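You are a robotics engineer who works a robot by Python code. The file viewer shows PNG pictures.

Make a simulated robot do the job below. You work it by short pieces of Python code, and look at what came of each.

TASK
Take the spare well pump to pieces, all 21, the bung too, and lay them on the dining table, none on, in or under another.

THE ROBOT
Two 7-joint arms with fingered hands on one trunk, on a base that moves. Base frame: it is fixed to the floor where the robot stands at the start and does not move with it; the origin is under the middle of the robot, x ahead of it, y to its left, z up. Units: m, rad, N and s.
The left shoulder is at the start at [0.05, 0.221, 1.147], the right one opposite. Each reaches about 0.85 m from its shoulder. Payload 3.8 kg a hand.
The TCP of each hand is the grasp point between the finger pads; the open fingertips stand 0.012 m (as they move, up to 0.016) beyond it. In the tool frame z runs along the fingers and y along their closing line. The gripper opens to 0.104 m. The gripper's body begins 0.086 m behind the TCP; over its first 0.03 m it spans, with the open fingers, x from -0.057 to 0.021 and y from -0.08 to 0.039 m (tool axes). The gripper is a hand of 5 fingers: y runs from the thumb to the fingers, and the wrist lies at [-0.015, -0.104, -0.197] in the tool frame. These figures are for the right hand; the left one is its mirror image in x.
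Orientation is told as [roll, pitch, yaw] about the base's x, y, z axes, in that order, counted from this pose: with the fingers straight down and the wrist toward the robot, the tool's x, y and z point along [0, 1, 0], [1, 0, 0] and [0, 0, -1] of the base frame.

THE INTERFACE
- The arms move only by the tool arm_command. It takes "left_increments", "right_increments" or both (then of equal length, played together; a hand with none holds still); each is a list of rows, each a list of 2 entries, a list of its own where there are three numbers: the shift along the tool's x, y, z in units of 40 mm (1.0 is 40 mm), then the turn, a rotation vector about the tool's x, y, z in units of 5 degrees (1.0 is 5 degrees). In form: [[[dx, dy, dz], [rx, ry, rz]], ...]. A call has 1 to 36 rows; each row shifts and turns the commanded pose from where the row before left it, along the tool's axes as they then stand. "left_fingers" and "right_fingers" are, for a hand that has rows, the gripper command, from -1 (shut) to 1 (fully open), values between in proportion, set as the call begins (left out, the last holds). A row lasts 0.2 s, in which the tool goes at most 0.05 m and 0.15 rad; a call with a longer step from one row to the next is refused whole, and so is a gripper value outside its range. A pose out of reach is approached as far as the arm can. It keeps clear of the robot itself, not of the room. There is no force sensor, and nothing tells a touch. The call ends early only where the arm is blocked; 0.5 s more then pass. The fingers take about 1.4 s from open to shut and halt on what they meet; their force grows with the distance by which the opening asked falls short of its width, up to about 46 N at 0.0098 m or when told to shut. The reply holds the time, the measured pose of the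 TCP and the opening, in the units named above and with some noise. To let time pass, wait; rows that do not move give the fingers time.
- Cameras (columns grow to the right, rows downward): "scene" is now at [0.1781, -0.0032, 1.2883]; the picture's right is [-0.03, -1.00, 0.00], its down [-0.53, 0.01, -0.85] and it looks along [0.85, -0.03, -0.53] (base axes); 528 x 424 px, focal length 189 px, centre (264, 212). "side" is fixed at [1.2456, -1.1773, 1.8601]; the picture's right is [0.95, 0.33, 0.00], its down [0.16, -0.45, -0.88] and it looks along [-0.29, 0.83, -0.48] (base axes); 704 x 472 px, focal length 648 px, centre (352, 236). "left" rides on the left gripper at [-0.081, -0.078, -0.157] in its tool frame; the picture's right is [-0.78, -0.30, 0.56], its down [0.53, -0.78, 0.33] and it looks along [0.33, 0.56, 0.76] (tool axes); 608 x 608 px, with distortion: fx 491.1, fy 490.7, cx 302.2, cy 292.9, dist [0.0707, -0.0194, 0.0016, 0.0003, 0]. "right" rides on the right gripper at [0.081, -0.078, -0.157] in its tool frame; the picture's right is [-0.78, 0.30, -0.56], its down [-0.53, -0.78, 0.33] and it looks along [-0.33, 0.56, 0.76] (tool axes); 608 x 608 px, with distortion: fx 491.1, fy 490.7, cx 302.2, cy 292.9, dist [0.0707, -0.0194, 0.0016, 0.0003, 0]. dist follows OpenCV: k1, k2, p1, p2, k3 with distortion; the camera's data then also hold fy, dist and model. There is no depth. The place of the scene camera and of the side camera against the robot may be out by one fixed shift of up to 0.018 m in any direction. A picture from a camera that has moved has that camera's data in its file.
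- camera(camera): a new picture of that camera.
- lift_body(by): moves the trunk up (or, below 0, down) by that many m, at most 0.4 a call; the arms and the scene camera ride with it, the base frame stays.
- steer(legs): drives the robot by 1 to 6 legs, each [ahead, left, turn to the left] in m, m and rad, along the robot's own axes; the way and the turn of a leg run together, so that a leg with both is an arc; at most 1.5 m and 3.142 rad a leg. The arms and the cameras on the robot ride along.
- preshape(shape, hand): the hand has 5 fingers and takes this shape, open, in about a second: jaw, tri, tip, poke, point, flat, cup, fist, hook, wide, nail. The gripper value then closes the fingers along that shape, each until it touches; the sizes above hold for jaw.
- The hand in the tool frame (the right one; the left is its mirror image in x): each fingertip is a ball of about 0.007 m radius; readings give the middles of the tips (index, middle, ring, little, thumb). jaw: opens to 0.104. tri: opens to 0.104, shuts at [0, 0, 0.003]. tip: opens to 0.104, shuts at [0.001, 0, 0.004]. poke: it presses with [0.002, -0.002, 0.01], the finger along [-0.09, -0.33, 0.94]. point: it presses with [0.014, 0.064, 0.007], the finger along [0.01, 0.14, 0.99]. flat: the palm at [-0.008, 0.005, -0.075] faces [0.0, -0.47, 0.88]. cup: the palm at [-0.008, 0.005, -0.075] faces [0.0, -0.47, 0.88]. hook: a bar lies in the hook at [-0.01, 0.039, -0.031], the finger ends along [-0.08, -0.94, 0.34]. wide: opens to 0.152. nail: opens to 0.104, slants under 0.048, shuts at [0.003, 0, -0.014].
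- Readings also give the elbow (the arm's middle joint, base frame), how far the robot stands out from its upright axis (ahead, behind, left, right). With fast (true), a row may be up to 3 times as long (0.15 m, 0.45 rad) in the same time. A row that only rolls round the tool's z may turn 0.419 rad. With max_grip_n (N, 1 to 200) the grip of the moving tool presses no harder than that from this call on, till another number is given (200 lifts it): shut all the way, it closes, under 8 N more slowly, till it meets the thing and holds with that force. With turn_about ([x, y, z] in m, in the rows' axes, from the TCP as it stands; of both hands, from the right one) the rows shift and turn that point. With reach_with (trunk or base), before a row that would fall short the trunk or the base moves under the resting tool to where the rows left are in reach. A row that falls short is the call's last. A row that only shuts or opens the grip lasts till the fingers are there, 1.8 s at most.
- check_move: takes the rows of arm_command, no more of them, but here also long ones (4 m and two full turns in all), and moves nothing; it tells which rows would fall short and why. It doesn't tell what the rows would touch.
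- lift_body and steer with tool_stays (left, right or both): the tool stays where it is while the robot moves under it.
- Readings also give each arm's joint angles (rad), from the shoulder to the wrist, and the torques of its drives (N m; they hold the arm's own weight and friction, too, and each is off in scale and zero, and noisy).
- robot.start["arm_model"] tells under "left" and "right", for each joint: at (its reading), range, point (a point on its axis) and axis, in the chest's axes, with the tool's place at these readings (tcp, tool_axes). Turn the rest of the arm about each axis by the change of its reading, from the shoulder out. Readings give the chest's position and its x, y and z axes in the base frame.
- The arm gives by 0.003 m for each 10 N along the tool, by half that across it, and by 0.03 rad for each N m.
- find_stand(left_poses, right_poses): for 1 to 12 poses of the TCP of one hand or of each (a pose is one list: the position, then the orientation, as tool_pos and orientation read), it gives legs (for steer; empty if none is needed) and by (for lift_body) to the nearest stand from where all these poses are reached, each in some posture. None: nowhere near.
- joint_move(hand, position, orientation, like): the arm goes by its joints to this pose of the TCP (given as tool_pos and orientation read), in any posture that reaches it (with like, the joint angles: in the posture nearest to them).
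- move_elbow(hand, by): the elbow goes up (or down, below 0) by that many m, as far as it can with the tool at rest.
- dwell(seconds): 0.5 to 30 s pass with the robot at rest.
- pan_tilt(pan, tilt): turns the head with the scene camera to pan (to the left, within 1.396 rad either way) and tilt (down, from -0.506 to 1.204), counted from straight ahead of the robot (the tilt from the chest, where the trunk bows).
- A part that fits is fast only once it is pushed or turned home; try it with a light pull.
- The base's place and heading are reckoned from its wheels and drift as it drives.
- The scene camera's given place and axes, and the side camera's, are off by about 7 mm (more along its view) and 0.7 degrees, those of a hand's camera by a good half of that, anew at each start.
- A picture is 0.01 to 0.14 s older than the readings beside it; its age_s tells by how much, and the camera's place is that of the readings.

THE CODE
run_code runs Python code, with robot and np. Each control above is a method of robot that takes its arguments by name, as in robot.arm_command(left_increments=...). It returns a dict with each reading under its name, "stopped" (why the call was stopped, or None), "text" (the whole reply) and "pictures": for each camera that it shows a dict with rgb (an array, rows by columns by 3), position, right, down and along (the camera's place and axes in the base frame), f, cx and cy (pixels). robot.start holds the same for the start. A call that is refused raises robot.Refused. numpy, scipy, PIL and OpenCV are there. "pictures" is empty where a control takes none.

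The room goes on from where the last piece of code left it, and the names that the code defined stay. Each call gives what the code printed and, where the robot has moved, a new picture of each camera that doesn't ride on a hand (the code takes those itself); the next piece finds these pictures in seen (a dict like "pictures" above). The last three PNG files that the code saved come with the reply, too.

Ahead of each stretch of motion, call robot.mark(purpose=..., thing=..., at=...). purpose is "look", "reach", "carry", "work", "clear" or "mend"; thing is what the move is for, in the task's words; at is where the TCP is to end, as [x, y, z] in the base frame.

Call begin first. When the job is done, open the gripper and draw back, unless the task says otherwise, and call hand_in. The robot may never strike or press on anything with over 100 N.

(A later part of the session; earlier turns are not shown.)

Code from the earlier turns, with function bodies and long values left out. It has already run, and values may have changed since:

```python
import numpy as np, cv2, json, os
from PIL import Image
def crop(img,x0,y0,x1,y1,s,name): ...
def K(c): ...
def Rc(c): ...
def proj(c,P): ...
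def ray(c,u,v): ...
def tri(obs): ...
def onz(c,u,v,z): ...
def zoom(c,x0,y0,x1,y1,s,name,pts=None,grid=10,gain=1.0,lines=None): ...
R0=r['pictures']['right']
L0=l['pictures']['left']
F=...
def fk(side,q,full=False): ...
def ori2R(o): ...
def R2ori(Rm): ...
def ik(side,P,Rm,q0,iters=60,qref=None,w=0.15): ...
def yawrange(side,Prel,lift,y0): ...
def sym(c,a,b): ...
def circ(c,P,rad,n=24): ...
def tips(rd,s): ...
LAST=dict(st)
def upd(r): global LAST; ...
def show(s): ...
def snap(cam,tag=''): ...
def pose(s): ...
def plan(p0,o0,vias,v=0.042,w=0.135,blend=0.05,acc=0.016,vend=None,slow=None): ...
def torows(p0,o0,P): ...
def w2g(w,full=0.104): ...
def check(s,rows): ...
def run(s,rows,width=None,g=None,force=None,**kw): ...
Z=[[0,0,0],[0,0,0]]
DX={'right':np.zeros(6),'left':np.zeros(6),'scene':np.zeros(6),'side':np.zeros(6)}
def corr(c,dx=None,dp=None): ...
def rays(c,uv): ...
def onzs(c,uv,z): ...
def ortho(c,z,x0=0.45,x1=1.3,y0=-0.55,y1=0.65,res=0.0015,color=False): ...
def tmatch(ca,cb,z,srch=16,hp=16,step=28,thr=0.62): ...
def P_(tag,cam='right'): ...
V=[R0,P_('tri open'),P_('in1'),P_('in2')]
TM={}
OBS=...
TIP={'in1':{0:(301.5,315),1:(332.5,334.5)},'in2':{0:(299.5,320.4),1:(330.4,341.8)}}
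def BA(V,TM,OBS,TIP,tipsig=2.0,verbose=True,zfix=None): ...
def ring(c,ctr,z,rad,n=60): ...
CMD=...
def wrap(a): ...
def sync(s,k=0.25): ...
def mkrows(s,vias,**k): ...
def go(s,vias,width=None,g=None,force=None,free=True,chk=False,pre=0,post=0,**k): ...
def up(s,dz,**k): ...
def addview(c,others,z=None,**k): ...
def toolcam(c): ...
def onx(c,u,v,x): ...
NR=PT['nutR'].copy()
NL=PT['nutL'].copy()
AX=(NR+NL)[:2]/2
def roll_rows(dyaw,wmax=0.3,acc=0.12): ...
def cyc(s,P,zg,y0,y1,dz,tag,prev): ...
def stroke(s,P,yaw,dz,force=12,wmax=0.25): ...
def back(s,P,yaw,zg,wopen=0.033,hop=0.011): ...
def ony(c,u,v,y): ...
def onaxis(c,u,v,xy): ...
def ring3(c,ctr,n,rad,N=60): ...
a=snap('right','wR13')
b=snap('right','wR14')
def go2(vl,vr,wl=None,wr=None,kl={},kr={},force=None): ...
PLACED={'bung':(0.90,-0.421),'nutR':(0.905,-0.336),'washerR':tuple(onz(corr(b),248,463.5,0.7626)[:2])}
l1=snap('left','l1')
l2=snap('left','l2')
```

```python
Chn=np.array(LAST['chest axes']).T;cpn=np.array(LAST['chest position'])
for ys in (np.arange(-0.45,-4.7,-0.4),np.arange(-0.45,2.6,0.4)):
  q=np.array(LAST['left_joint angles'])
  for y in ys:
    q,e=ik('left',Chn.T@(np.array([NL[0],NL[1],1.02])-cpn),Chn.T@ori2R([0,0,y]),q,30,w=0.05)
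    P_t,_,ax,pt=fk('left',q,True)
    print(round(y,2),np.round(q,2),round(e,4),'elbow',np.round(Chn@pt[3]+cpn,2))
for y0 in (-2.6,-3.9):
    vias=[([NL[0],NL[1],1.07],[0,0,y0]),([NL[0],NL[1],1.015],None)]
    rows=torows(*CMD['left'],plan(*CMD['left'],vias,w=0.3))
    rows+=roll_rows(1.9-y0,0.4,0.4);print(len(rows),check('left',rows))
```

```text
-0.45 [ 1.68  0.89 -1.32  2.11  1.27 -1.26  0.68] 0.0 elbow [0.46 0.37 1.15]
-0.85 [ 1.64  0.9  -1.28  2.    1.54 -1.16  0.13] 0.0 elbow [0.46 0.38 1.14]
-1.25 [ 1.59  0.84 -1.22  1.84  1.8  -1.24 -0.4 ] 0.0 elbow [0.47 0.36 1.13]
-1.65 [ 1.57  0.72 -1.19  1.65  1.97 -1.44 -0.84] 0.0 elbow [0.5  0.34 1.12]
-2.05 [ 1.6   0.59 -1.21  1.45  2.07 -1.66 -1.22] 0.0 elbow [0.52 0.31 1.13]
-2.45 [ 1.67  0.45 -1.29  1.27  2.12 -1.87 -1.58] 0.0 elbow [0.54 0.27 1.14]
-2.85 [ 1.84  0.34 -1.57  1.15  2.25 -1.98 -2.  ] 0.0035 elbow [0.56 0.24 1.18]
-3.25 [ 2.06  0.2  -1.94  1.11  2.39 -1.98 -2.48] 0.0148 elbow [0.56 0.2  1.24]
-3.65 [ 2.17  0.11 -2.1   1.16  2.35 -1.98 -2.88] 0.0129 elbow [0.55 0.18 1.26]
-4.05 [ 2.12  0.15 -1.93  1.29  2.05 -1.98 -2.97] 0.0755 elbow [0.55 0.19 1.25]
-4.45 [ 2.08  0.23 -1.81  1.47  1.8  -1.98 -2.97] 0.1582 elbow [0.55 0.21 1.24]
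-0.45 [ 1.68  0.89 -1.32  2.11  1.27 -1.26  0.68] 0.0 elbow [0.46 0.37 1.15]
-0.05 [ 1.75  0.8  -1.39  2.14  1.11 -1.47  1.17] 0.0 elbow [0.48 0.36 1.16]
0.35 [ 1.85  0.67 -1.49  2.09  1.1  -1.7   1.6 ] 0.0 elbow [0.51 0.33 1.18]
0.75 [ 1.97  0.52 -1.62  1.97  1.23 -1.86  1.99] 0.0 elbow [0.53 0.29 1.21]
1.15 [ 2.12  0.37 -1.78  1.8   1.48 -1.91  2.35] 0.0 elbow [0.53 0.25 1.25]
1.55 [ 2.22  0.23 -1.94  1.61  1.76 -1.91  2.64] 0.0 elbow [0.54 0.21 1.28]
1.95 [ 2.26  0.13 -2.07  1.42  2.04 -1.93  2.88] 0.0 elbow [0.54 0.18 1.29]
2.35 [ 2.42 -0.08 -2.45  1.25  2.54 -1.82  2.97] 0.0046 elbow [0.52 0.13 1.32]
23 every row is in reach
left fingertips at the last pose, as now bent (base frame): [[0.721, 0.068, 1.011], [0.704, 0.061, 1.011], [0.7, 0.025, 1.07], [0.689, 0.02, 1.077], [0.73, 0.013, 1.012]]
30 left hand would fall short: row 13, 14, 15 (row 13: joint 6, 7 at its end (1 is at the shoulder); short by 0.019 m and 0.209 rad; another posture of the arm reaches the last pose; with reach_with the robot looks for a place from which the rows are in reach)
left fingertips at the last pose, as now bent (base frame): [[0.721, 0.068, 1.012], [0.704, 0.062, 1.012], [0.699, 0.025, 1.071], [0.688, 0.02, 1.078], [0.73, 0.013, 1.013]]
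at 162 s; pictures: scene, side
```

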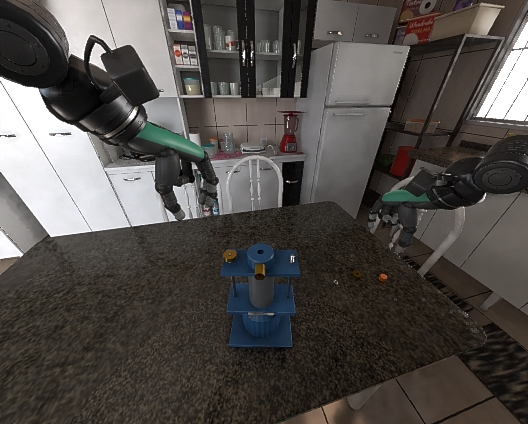

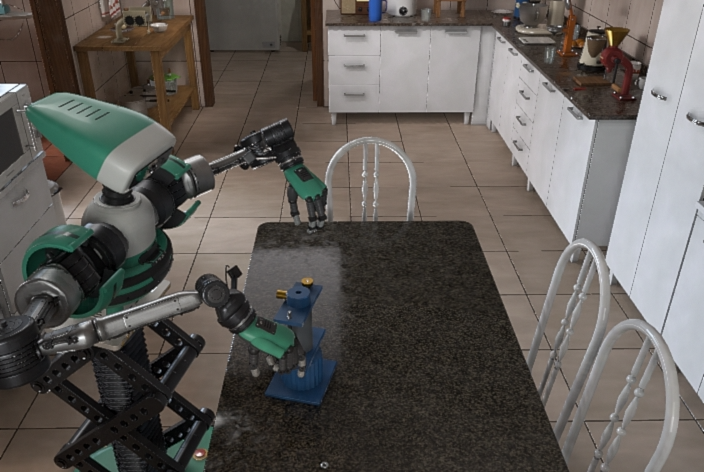

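```python
r=go('left',[([NL[0],NL[1],1.075],[0,0,-2.2]),([NL[0],NL[1],1.04],[0,0,-2.55])],chk=True,w=0.145,blend=0.06);show('left')
l3=snap('left','l3');r1=snap('right','r park')
zoom(l3,0,0,608,608,2,'a.png',grid=20,pts=proj(corr(l3),[NL,NR,[AX[0],AX[1],1.0233]]))
zoom(l2,240,120,608,480,3.5,'b.png',grid=20,gain=1.3)
```

```text
t 166.2 left pos [0.7211, 0.0397, 1.0406] ori [0.002, 0.002, -2.55] w 0.0386 
  tips [[-0.0098, 0.0269, 0.0041], [0.0087, 0.026, 0.0037], [0.0252, -0.0073, -0.0552], [0.0364, -0.0085, -0.0616], [0.0002, -0.0279, 0.0025]] 
  q [1.752, 0.417, -1.354, 1.222, 2.187, -1.927, -1.667] tq [17.03, -0.01, 7.63, 0.95, 0.68, 0.01, 0.16]
at 166 s; pictures: scene, side, a.png, b.png
```

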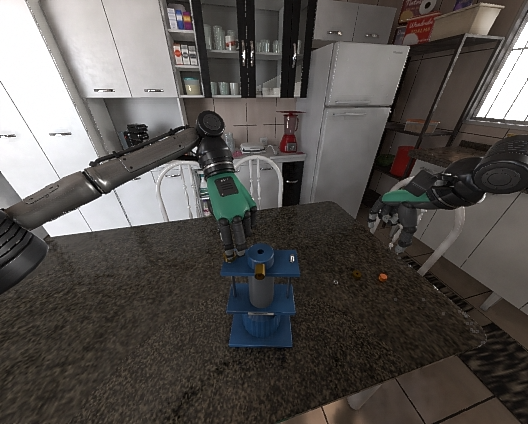

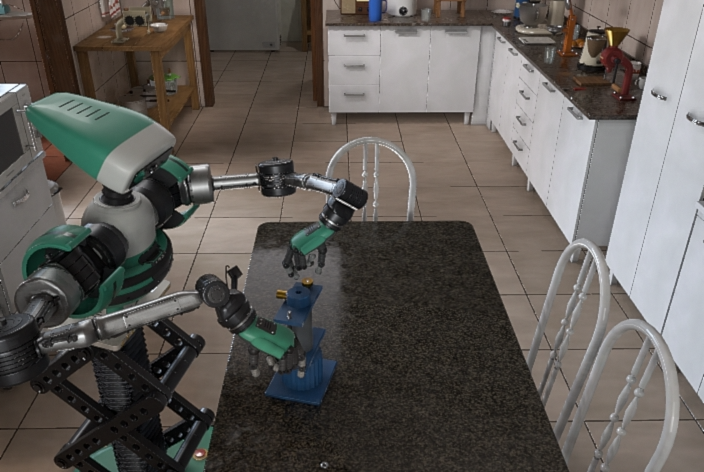

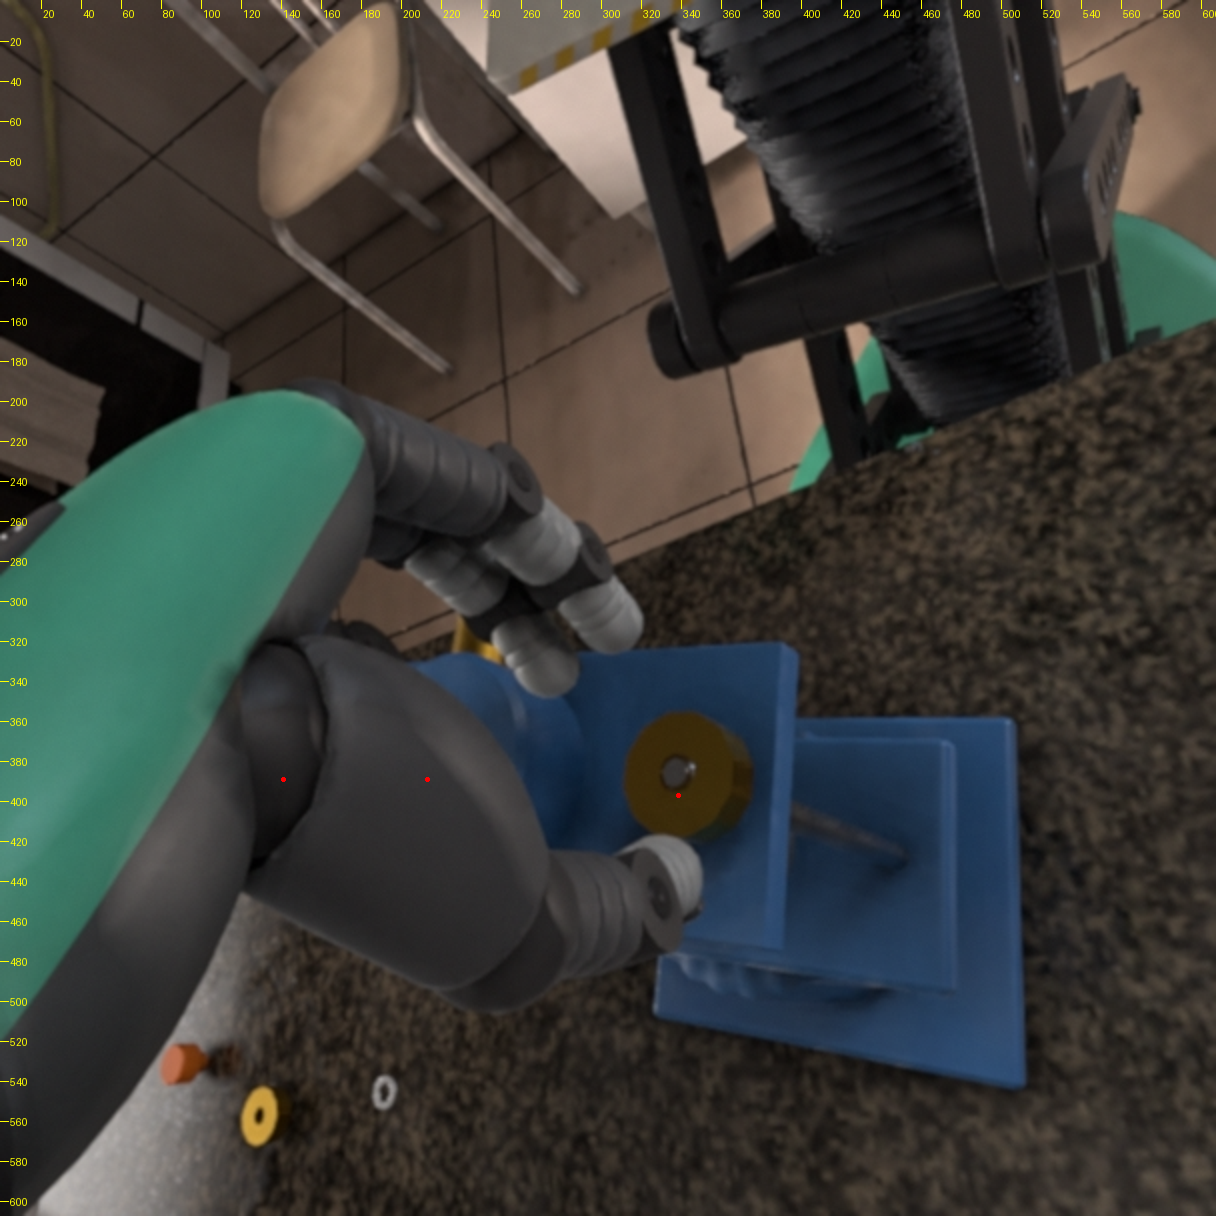

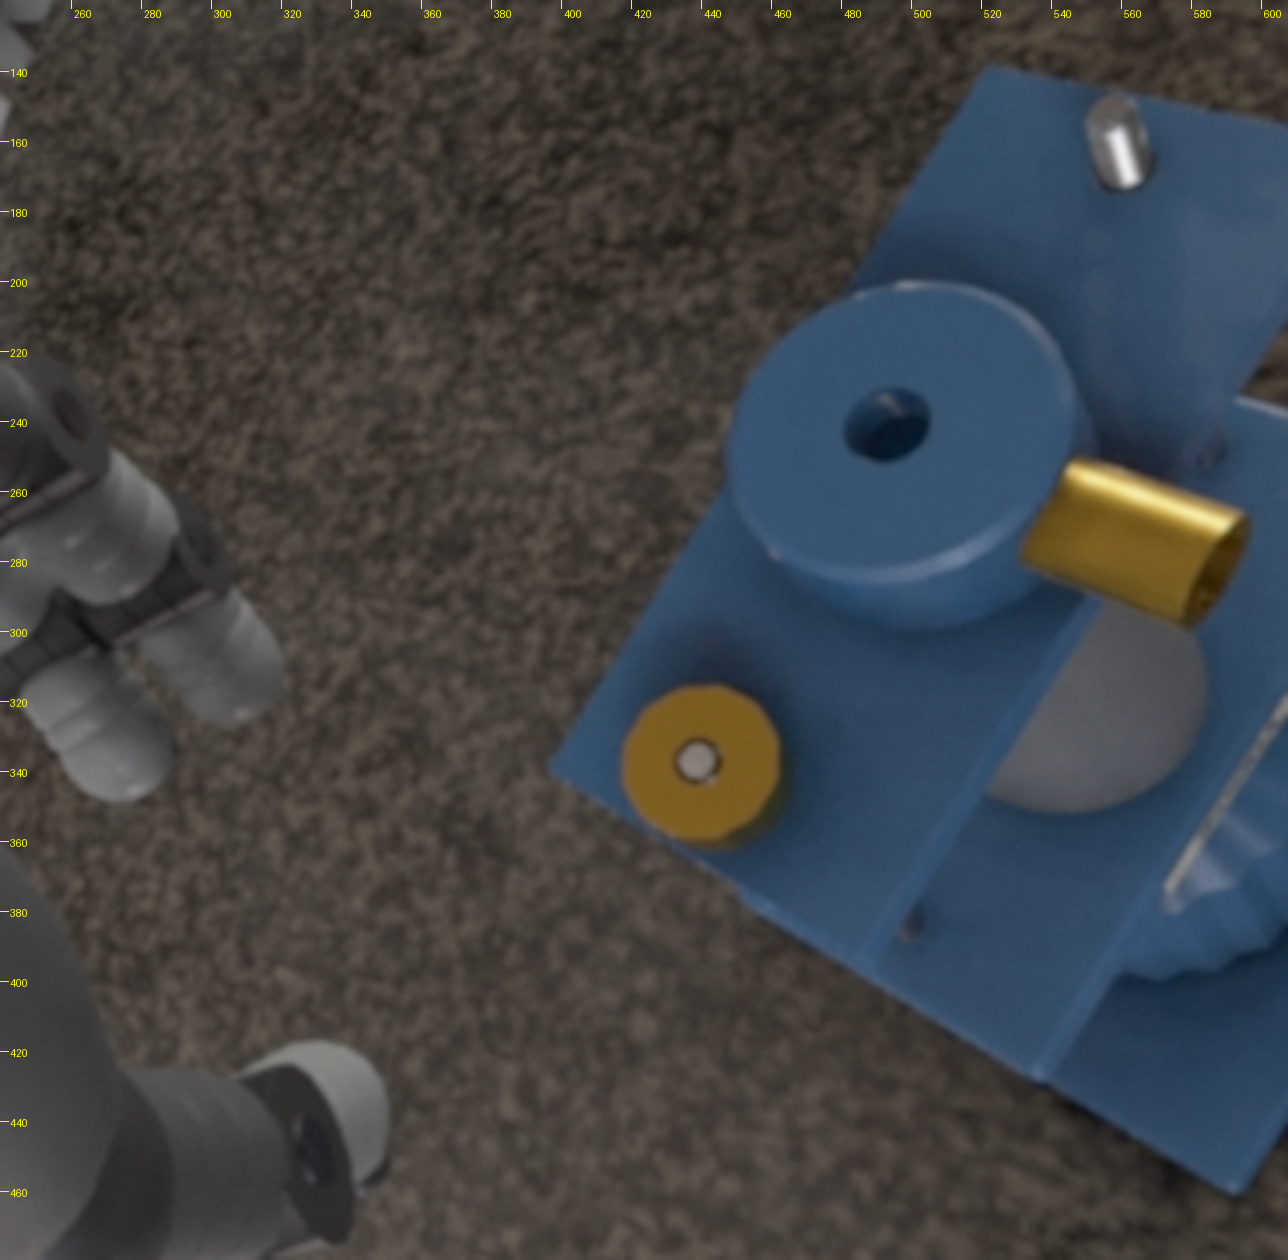

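```python
OBS['l2']=dict(nutL=(438.9,336.9),nutR=(558.4,151.5),headFL=(396.6,339.5),headFR=(522.4,137.8),tw=(564.5,110.5),tn=(580,40))
OBS['l3']=dict(nutL=(337.5,386),headNL=(391,322),tw=(191.5,545.5),tn=(129,557))
OBS['L0']={k:v['L'] for k,v in F.items() if 'L' in v}
TIP['l2']={0:(305.2,310.4),1:(273.5,332.6)}
DX['left']=np.array([0.002,0.004,0,0,0,0])
addview(l1,[L0,P_('tri open'),R0],srch=20);addview(l2,[L0,l1,P_('in2'),P_('in1')],srch=20);addview(l3,[L0,l1,l2,R0,P_('nR0')],srch=20)
V+=[L0,l1,l2,l3]
o=BA(V,TM,OBS,TIP)
```

```text
L0 l1 151; tri open l1 35; R0 l1 32; 
L0 l2 65; l1 l2 72; in2 l2 72; in1 l2 73; 
L0 l3 1; l1 l3 0; l2 l3 1; R0 l3 11; nR0 l3 0; 
left [-0.0003  0.0037 -0.0055  0.0007  0.0091 -0.0013] sd [0.0005 0.0004 0.0007 0.0011 0.001  0.0013]
right [ 0.0012 -0.0022  0.0001  0.0038 -0.0031  0.0021] sd [0.0004 0.0003 0.0007 0.001  0.0009 0.0012]
z 0.7603 0.0009 od [ 0.0021  0.     -0.0022]
{'prior': 0.77, 'pose': 0.61, 'tex': 0.85, 'feat': 0.54, 'tip': 1.03}
tip [-2.412   0.5228 -1.5822 -0.9719  5.0671 -0.2516  2.0392 -1.1236  1.9834 -2.144   0.8797 -0.9966]
nutL [0.7204 0.0403 1.0139] [0.0003 0.0003 0.0008]
nutR [ 0.7302 -0.0916  1.0138] [0.0003 0.0003 0.0008]
bung [ 0.7249 -0.0254  1.0349] [0.0004 0.0003 0.0009]
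headNL [0.685  0.0516 0.9935] [0.0005 0.0005 0.0012]
headFL [0.7532 0.0569 0.9948] [0.001  0.0005 0.0019]
headNR [ 0.6971 -0.1069  0.9956] [0.0009 0.0006 0.0015]
headFR [ 0.7667 -0.1031  0.9932] [0.0005 0.0005 0.0011]
flNL [0.682  0.0522 0.8646] [0.0026 0.001  0.0046]
flNR [ 0.6909 -0.1075  0.8704] [0.0014 0.0012 0.0045]
rodL [0.7242 0.0408 0.8588] [0.0031 0.001  0.0048]
baseNR [ 0.6629 -0.1083  0.7716] [0.0008 0.0012 0.0037]
tw [ 0.8745 -0.2611  0.7636] [0.002  0.0031 0.0044]
tn [ 0.904  -0.3367  0.7782] [0.0022 0.0037 0.0043]
at 166 s; pictures: none, as the robot has not moved
```

```python
DX['left']=o[0]['left'];DX['right']=o[0]['right'];PT=o[2];ZT=0.7603;NL=PT['nutL'].copy();NR=PT['nutR'].copy();AX=(NL+NR)[:2]/2
sync('left',0.4)
r=go('left',[([NL[0],NL[1],1.0138],[0,0,-2.55])],width=0.036,slow=((0,0),(0.008,0.005)));show('left')
a=snap('left','nL0')
robot.mark(purpose='work',thing='left thumb nut',at=[NL[0],NL[1],1.02])
r=stroke('left',NL,1.8,0.0015,force=13,wmax=0.22);show('left')
h=snap('left','nL1')
Image.fromarray(np.hstack([np.asarray(zoom(k,255,320,365,450,6,'a.png',grid=20,gain=1.6,pts=proj(corr(k),[NL]))) for k in (a,h)])).save('a.png')
zoom(h,150,200,608,608,2,'b.png',grid=20,gain=1.4)
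```

```text
t 167.4 left pos [0.7189, 0.0399, 1.0135] ori [0.002, 0.002, -2.548] w 0.0361 
  tips [[-0.009, 0.0248, 0.0047], [0.0096, 0.0251, 0.0036], [0.0252, -0.0073, -0.0552], [0.0364, -0.0085, -0.0616], [0.0002, -0.026, 0.003]] 
  q [1.703, 0.433, -1.361, 1.253, 2.152, -1.892, -1.682] tq [16.74, -0.2, 7.5, 1.0, 0.75, -0.05, 0.11]
stroke err [-0.0005 -0.0004  0.0001] [ 0.0015  0.0025 -0.001 ]
t 174.0 left pos [0.7196, 0.0398, 1.0153] ori [0.002, 0.003, 1.799] w 0.016 
  tips [[-0.0081, 0.0149, 0.0032], [0.0093, 0.0146, 0.0044], [0.0251, -0.0036, -0.0663], [0.0363, -0.0059, -0.0719], [-0.0003, -0.016, 0.0029]] 
  q [2.253, 0.162, -2.032, 1.492, 1.944, -1.909, 2.8] tq [15.72, 1.55, 5.91, -3.96, -0.6, -0.95, 0.15]
at 174 s; pictures: scene, side, a.png, b.png
```

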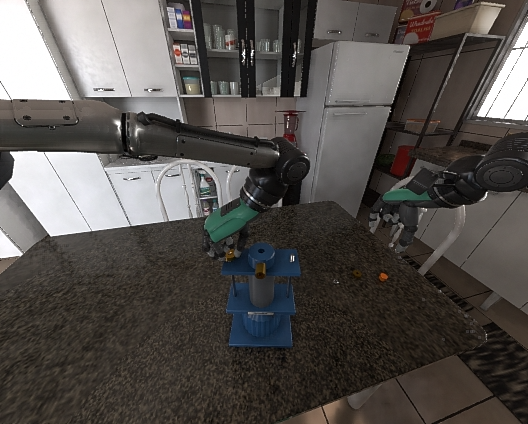

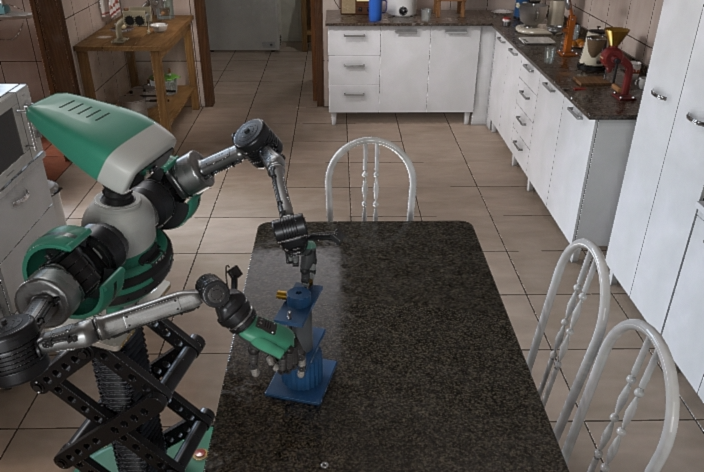

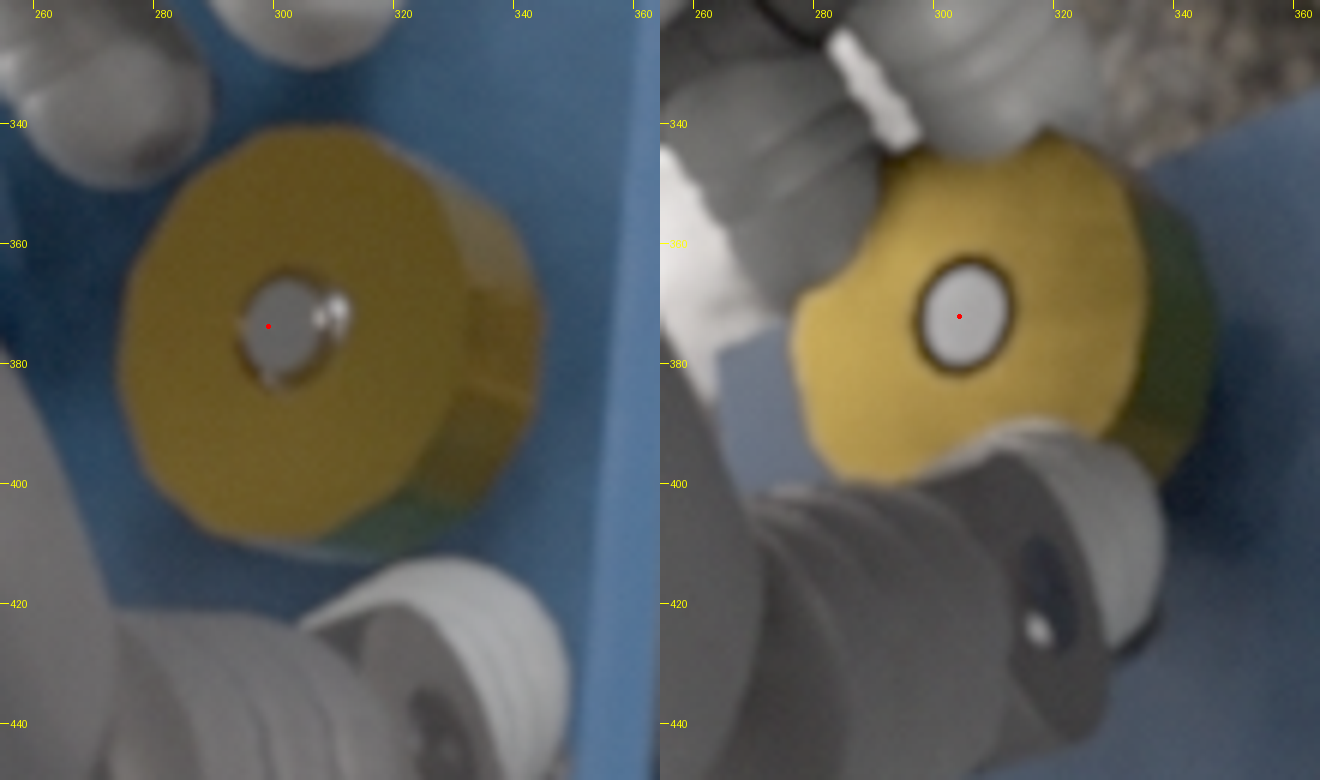

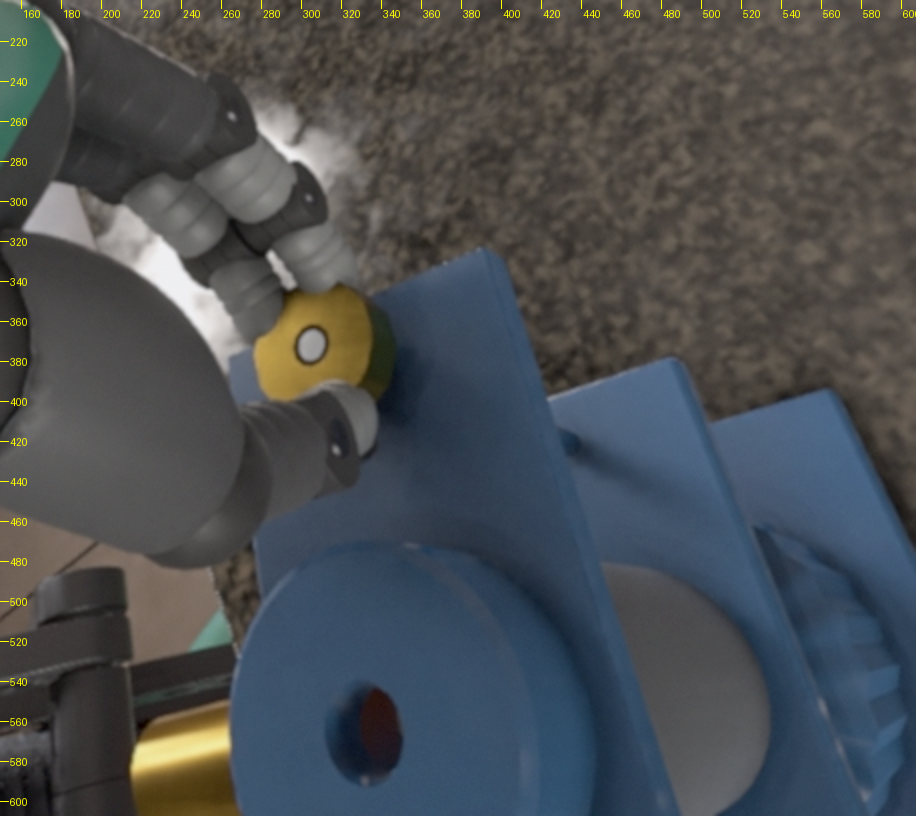

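```python
def cycL(zg,dz,tag):
    back('left',NL,-2.55,zg)
    r=stroke('left',NL,1.8,dz,wmax=0.25);show('left');return snap('left',tag)
h2=cycL(1.0145,0.002,'nL2');h3=cycL(1.0154,0.0025,'nL3')
Image.fromarray(np.hstack([np.asarray(zoom(k,255,320,365,430,4.5,'a.png',grid=20,gain=1.4,pts=proj(corr(k),[NL]))) for k in (h,h2,h3)])).save('a.png')
```

```text
back err [0.0009 0.0003 0.0012] [ 0.002  0.    -0.002]
stroke err [0.0005 0.0011 0.0001] [-0.002 -0.006 -0.001]
t 185.9 left pos [0.7209, 0.0414, 1.0166] ori [-0.002, -0.006, 1.799] w 0.0158 
  tips [[-0.0088, 0.0135, 0.0037], [0.0084, 0.0151, 0.0036], [0.0249, -0.0036, -0.0663], [0.0366, -0.006, -0.0714], [-0.001, -0.0172, 0.0024]] 
  q [2.316, 0.12, -2.117, 1.489, 2.011, -1.852, 2.77] tq [14.77, 2.13, 6.25, -2.65, 0.22, -0.87, -0.04]
back err [ 0.001  -0.0006 -0.0002] [ 0.004 -0.003  0.001]
stroke err [-0.0006  0.0002 -0.0011] [-0.006 -0.001  0.   ]
t 197.7 left pos [0.7198, 0.0405, 1.0168] ori [-0.006, -0.001, 1.8] w 0.0185 
  tips [[-0.0094, 0.016, 0.0052], [0.0085, 0.0147, 0.0027], [0.0252, -0.004, -0.0658], [0.0366, -0.0053, -0.0697], [0.0, -0.0193, 0.0026]] 
  q [2.335, 0.112, -2.135, 1.492, 2.03, -1.836, 2.766] tq [15.74, 2.74, 5.83, -4.2, -0.87, -0.31, 0.18]
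at 198 s; pictures: scene, side, a.png
```

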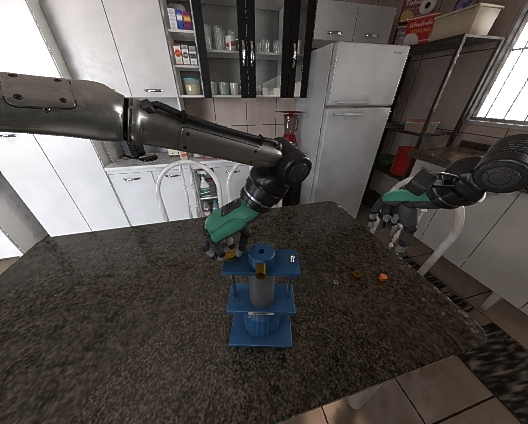

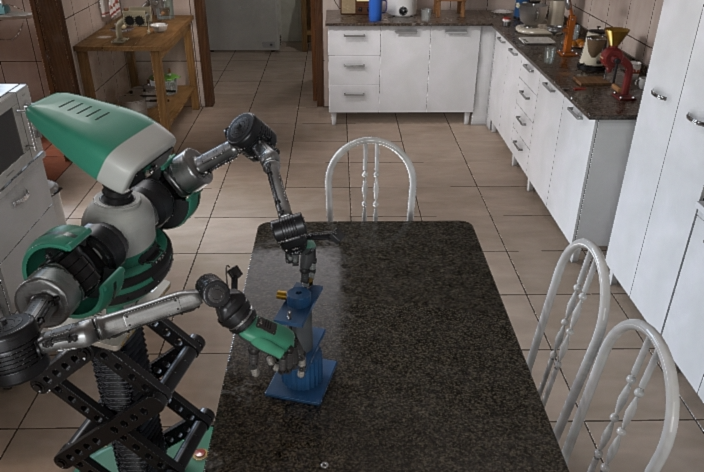

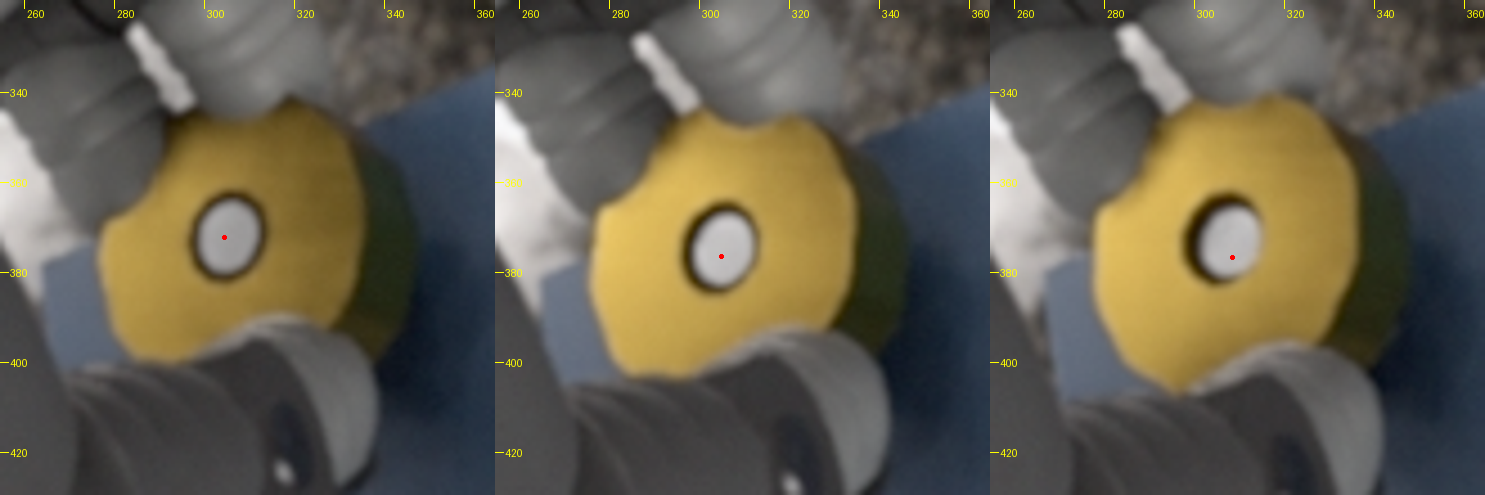

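```python
h4=cycL(1.0162,0.0025,'nL4');h5=cycL(1.017,0.003,'nL5')
Image.fromarray(np.hstack([np.asarray(zoom(k,255,320,365,430,4.5,'a.png',grid=20,gain=1.4,pts=proj(corr(k),[NL]))) for k in (h3,h4,h5)])).save('a.png')
```

```text
back err [-0.0013 -0.     -0.0005] [-0.001 -0.005  0.005]
stroke err [-0.0003 -0.0002 -0.0009] [-0.003  0.     0.003]
t 210.0 left pos [0.7201, 0.0401, 1.0178] ori [-0.003, 0.0, 1.803] w 0.0192 
  tips [[-0.0089, 0.0132, 0.0037], [0.0089, 0.0148, 0.0037], [0.0257, -0.0039, -0.0666], [0.0359, -0.0056, -0.0701], [0.0002, -0.0173, 0.0033]] 
  q [2.33, 0.12, -2.124, 1.492, 2.025, -1.843, 2.77] tq [15.45, 2.4, 6.15, -3.29, -0.03, -0.91, 0.05]
back err [ 0.0003 -0.     -0.0004] [ 0.003 -0.005  0.005]
stroke err [-0.0011  0.0003 -0.0023] [-0.008  0.002  0.001]
t 221.6 left pos [0.7193, 0.0406, 1.0177] ori [-0.008, 0.002, 1.801] w 0.0184 
  tips [[-0.0089, 0.0157, 0.004], [0.0087, 0.0154, 0.0034], [0.0259, -0.0044, -0.0659], [0.0357, -0.0065, -0.0713], [0.0007, -0.0193, 0.0028]] 
  q [2.328, 0.122, -2.124, 1.496, 2.019, -1.84, 2.773] tq [15.67, 3.36, 5.23, -4.33, -0.91, -0.71, 0.19]
at 222 s; pictures: scene, side, a.png
```

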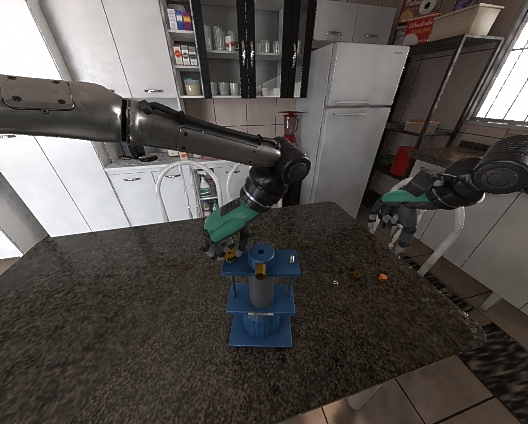

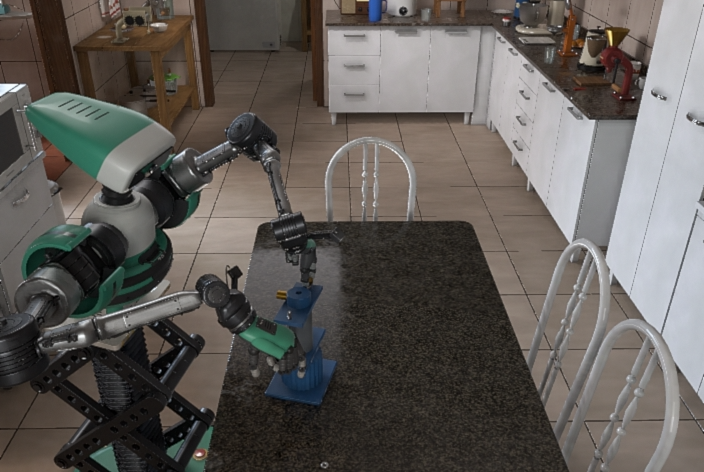

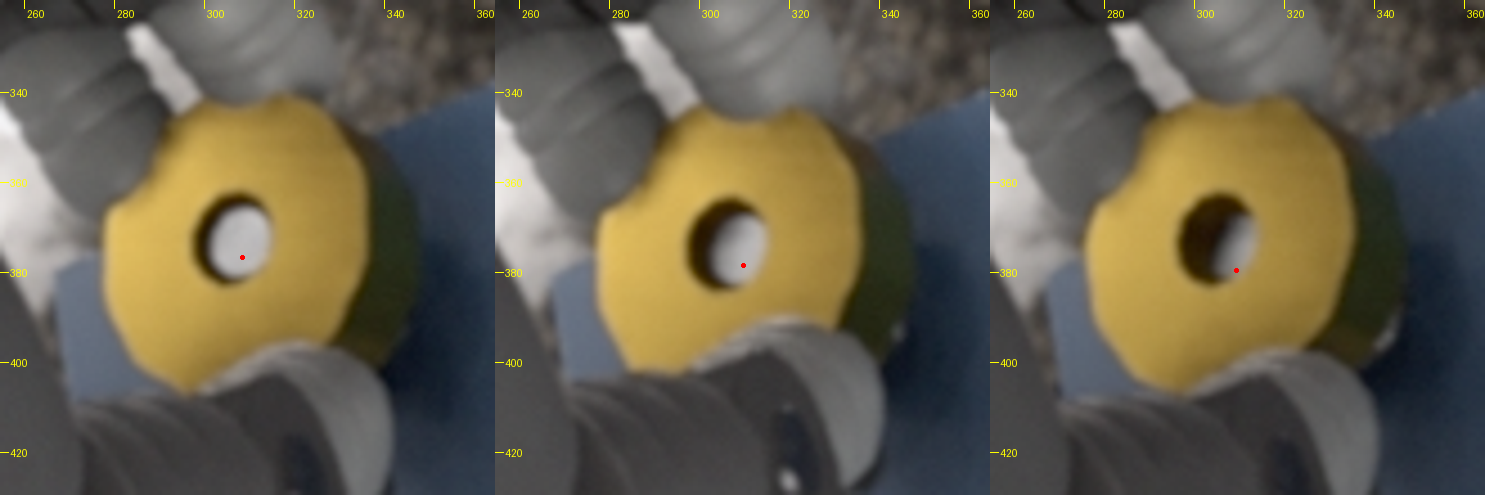

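```python
h6=cycL(1.018,0.0038,'nL6')
Image.fromarray(np.hstack([np.asarray(zoom(k,255,320,375,430,5.5,'a.png',grid=20,gain=1.4,pts=proj(corr(k),[NL]))) for k in (h5,h6)])).save('a.png')
```

```text
back err [ 0.0015 -0.0005 -0.001 ] [-0.002  0.     0.001]
stroke err [ 0.0003 -0.0019 -0.0003] [-0.004  0.003  0.003]
t 233.3 left pos [0.7207, 0.0384, 1.0215] ori [-0.004, 0.003, 1.803] w 0.0203 
  tips [[-0.0091, 0.0171, 0.0038], [0.0086, 0.016, 0.003], [0.0252, -0.0047, -0.0653], [0.0362, -0.0051, -0.0709], [-0.0008, -0.0164, 0.0033]] 
  q [2.337, 0.119, -2.124, 1.487, 2.03, -1.845, 2.763] tq [14.97, 2.42, 5.09, -4.37, -0.84, -0.76, 0.19]
at 233 s; pictures: scene, side, a.png
```

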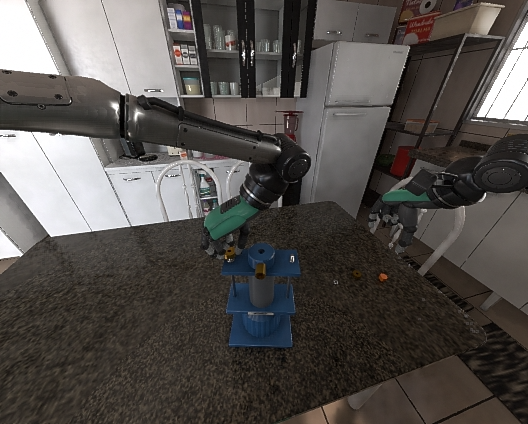

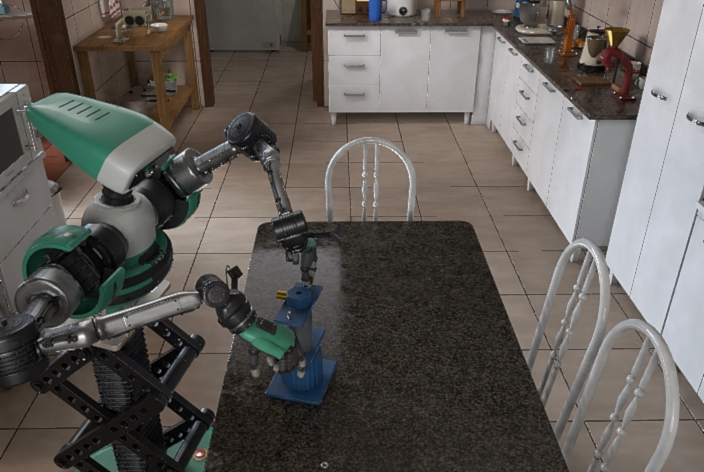

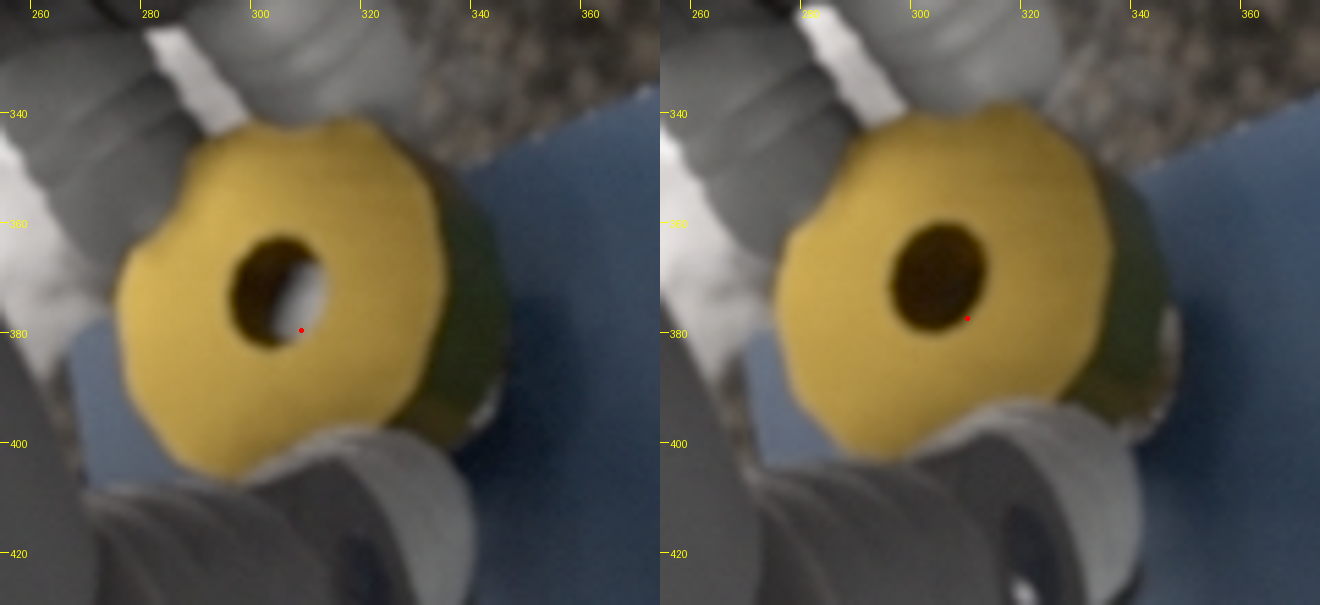

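```python
robot.mark(purpose='carry',thing='left thumb nut',at=[0.86,0.30,0.776])
r=go('left',[([NL[0],NL[1]+0.001,1.028],None)],v=0.003,free=False);show('left')
h7=snap('left','nL7')
Image.fromarray(np.hstack([np.asarray(zoom(k,255,320,375,430,5.5,'a.png',grid=20,gain=1.4,pts=proj(corr(k),[NL]))) for k in (h6,h7)])).save('a.png')
```

```text
t 234.1 left pos [0.721, 0.0402, 1.0259] ori [-0.002, 0.003, 1.803] w 0.0204 
  tips [[-0.0091, 0.0171, 0.0038], [0.0086, 0.016, 0.003], [0.0252, -0.0047, -0.0653], [0.0362, -0.0051, -0.0709], [-0.0002, -0.018, 0.0036]] 
  q [2.342, 0.122, -2.119, 1.482, 2.032, -1.857, 2.754] tq [15.57, 3.4, 4.72, -4.7, -0.92, -1.2, 0.16]
at 234 s; pictures: scene, side, a.png
```

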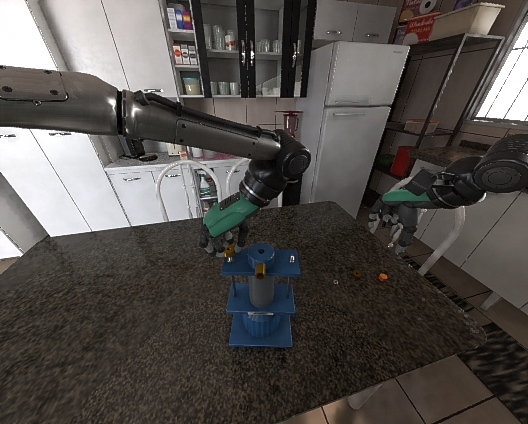

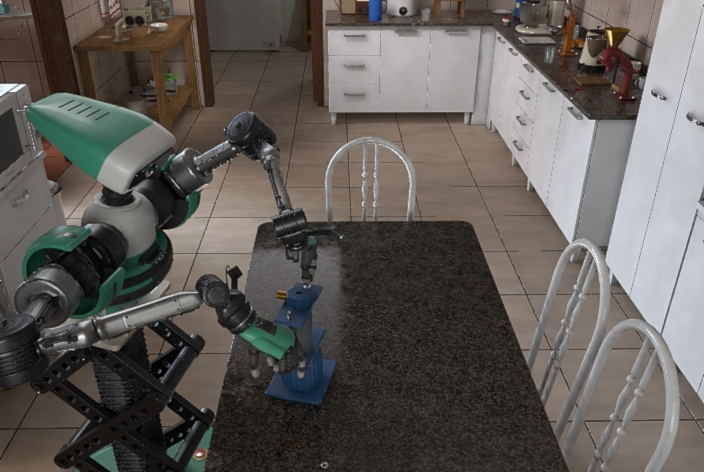

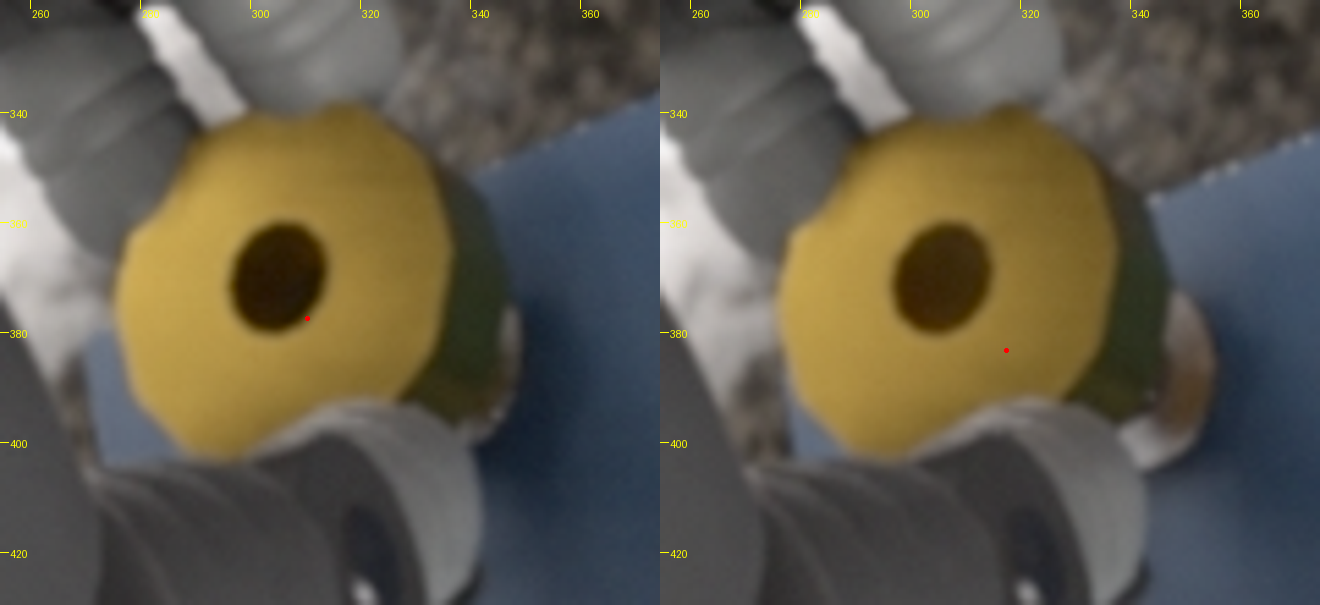

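```python
r=go('left',[([NL[0],NL[1],1.065],None),([0.78,0.17,1.07],[0,0,0.9]),([0.86,0.235,0.92],[0,0,0.15]),([0.86,0.235,0.7772],None)],chk=True,g=-1,force=8,blend=[0.02,0.08,0.08],w=0.145,slow=((0.012,0.006),(0.008,0.005)),free=False);show('left')
a=snap('left','nL8')
robot.mark(purpose='clear',thing='left thumb nut',at=[0.84,0.22,0.87])
r=run('left',[Z],width=0.044);sync('left',0.3)
r=go('left',[([0.86,0.235,0.82],None),([0.84,0.225,0.875],None)])
b=snap('left','nL9')
Image.fromarray(np.hstack([np.asarray(zoom(k,220,280,440,500,3,'a.png',grid=20,gain=1.5)) for k in (a,b)])).save('a.png')
```

```text
t 238.8 left pos [0.8594, 0.236, 0.7771] ori [-0.002, 0.002, 0.153] w 0.0215 
  tips [[-0.008, 0.0183, 0.0032], [0.0089, 0.0175, 0.0042], [0.0252, -0.0047, -0.0653], [0.0362, -0.0051, -0.0709], [0.0, -0.0177, 0.0033]] 
  q [1.744, 0.737, -2.152, 1.405, 1.005, -0.609, 1.159] tq [16.16, -1.11, 7.79, -1.42, -0.32, 0.31, 0.07]
at 242 s; pictures: scene, side, a.png
```

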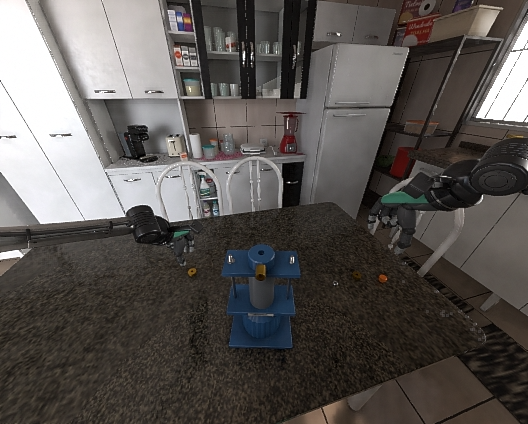

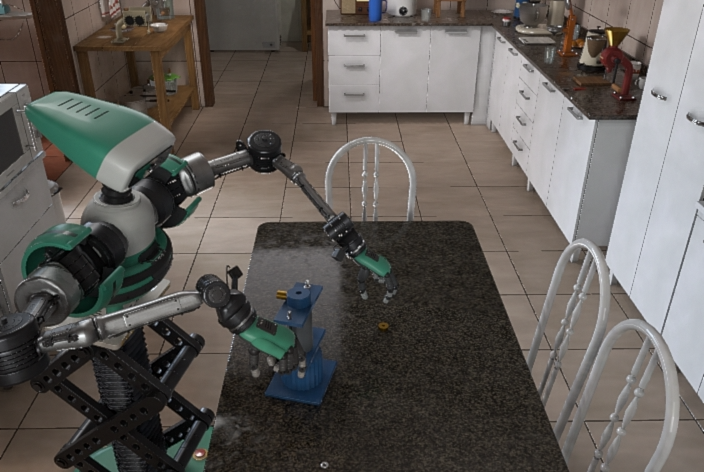

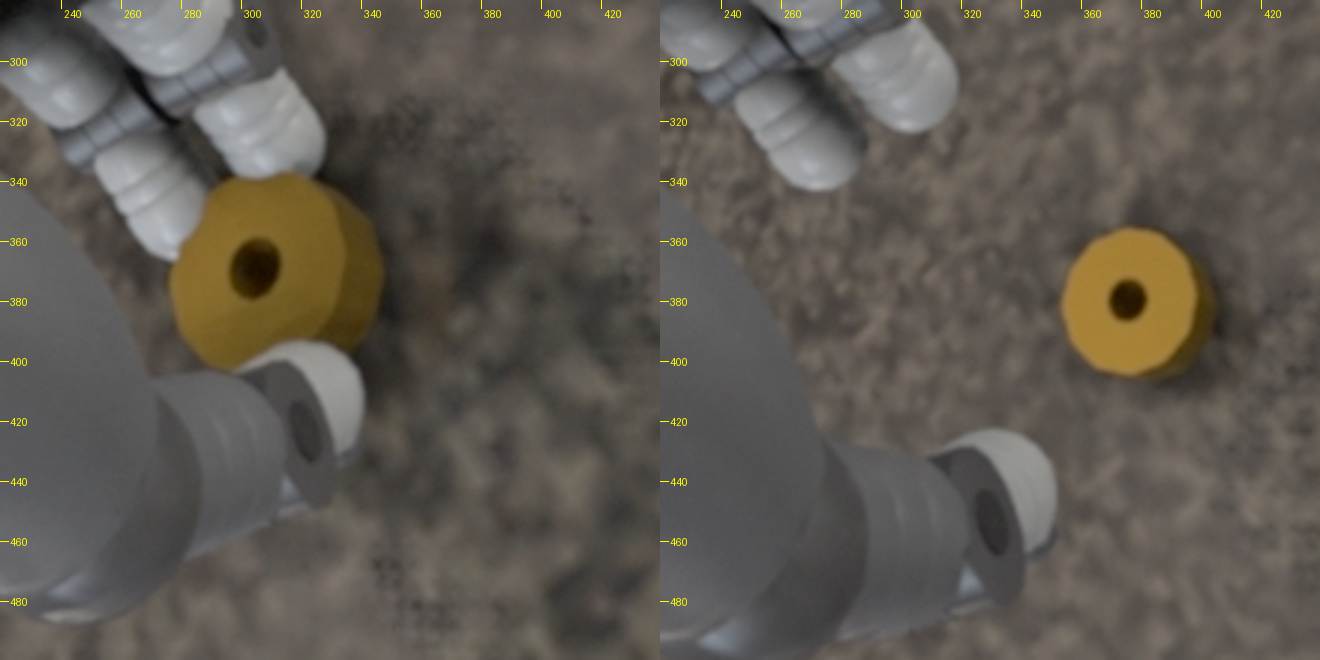

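```python
PLACED['nutL']=(0.86,0.236)
robot.mark(purpose='reach',thing='left washer',at=[NL[0],NL[1]+0.002,0.987])
r=upd(robot.preshape(shape='nail',hand='left'))
r=go('left',[([0.78,0.19,1.05],[0,0,0.1]),([NL[0],NL[1]+0.002,1.05],[0,0,0.08]),([NL[0],NL[1]+0.002,1.018],None)],width=0.026,blend=0.06,chk=True);show('left')
a=snap('left','wL0')
zoom(a,220,260,440,500,5,'a.png',grid=20,gain=1.4,pts=proj(corr(a),[NL,[NL[0],NL[1],0.998]]),lines=[circ(corr(a),p,0.007) for p in tips(LAST,'left')[[0,4]]])
```

```text
t 246.9 left pos [0.7213, 0.0431, 1.0184] ori [-0.001, 0.005, 0.077] w 0.0256 
  tips [[-0.0028, 0.0197, -0.0135], [0.009, -0.0042, -0.0476], [0.0246, -0.0073, -0.0562], [0.0363, -0.0082, -0.0619], [-0.003, -0.0208, -0.0145]] 
  q [2.307, 0.724, -1.958, 2.138, 1.309, -1.216, 1.431] tq [12.69, -1.99, 7.54, -2.88, -0.58, 0.03, 0.05]
at 247 s; pictures: scene, side, a.png
```

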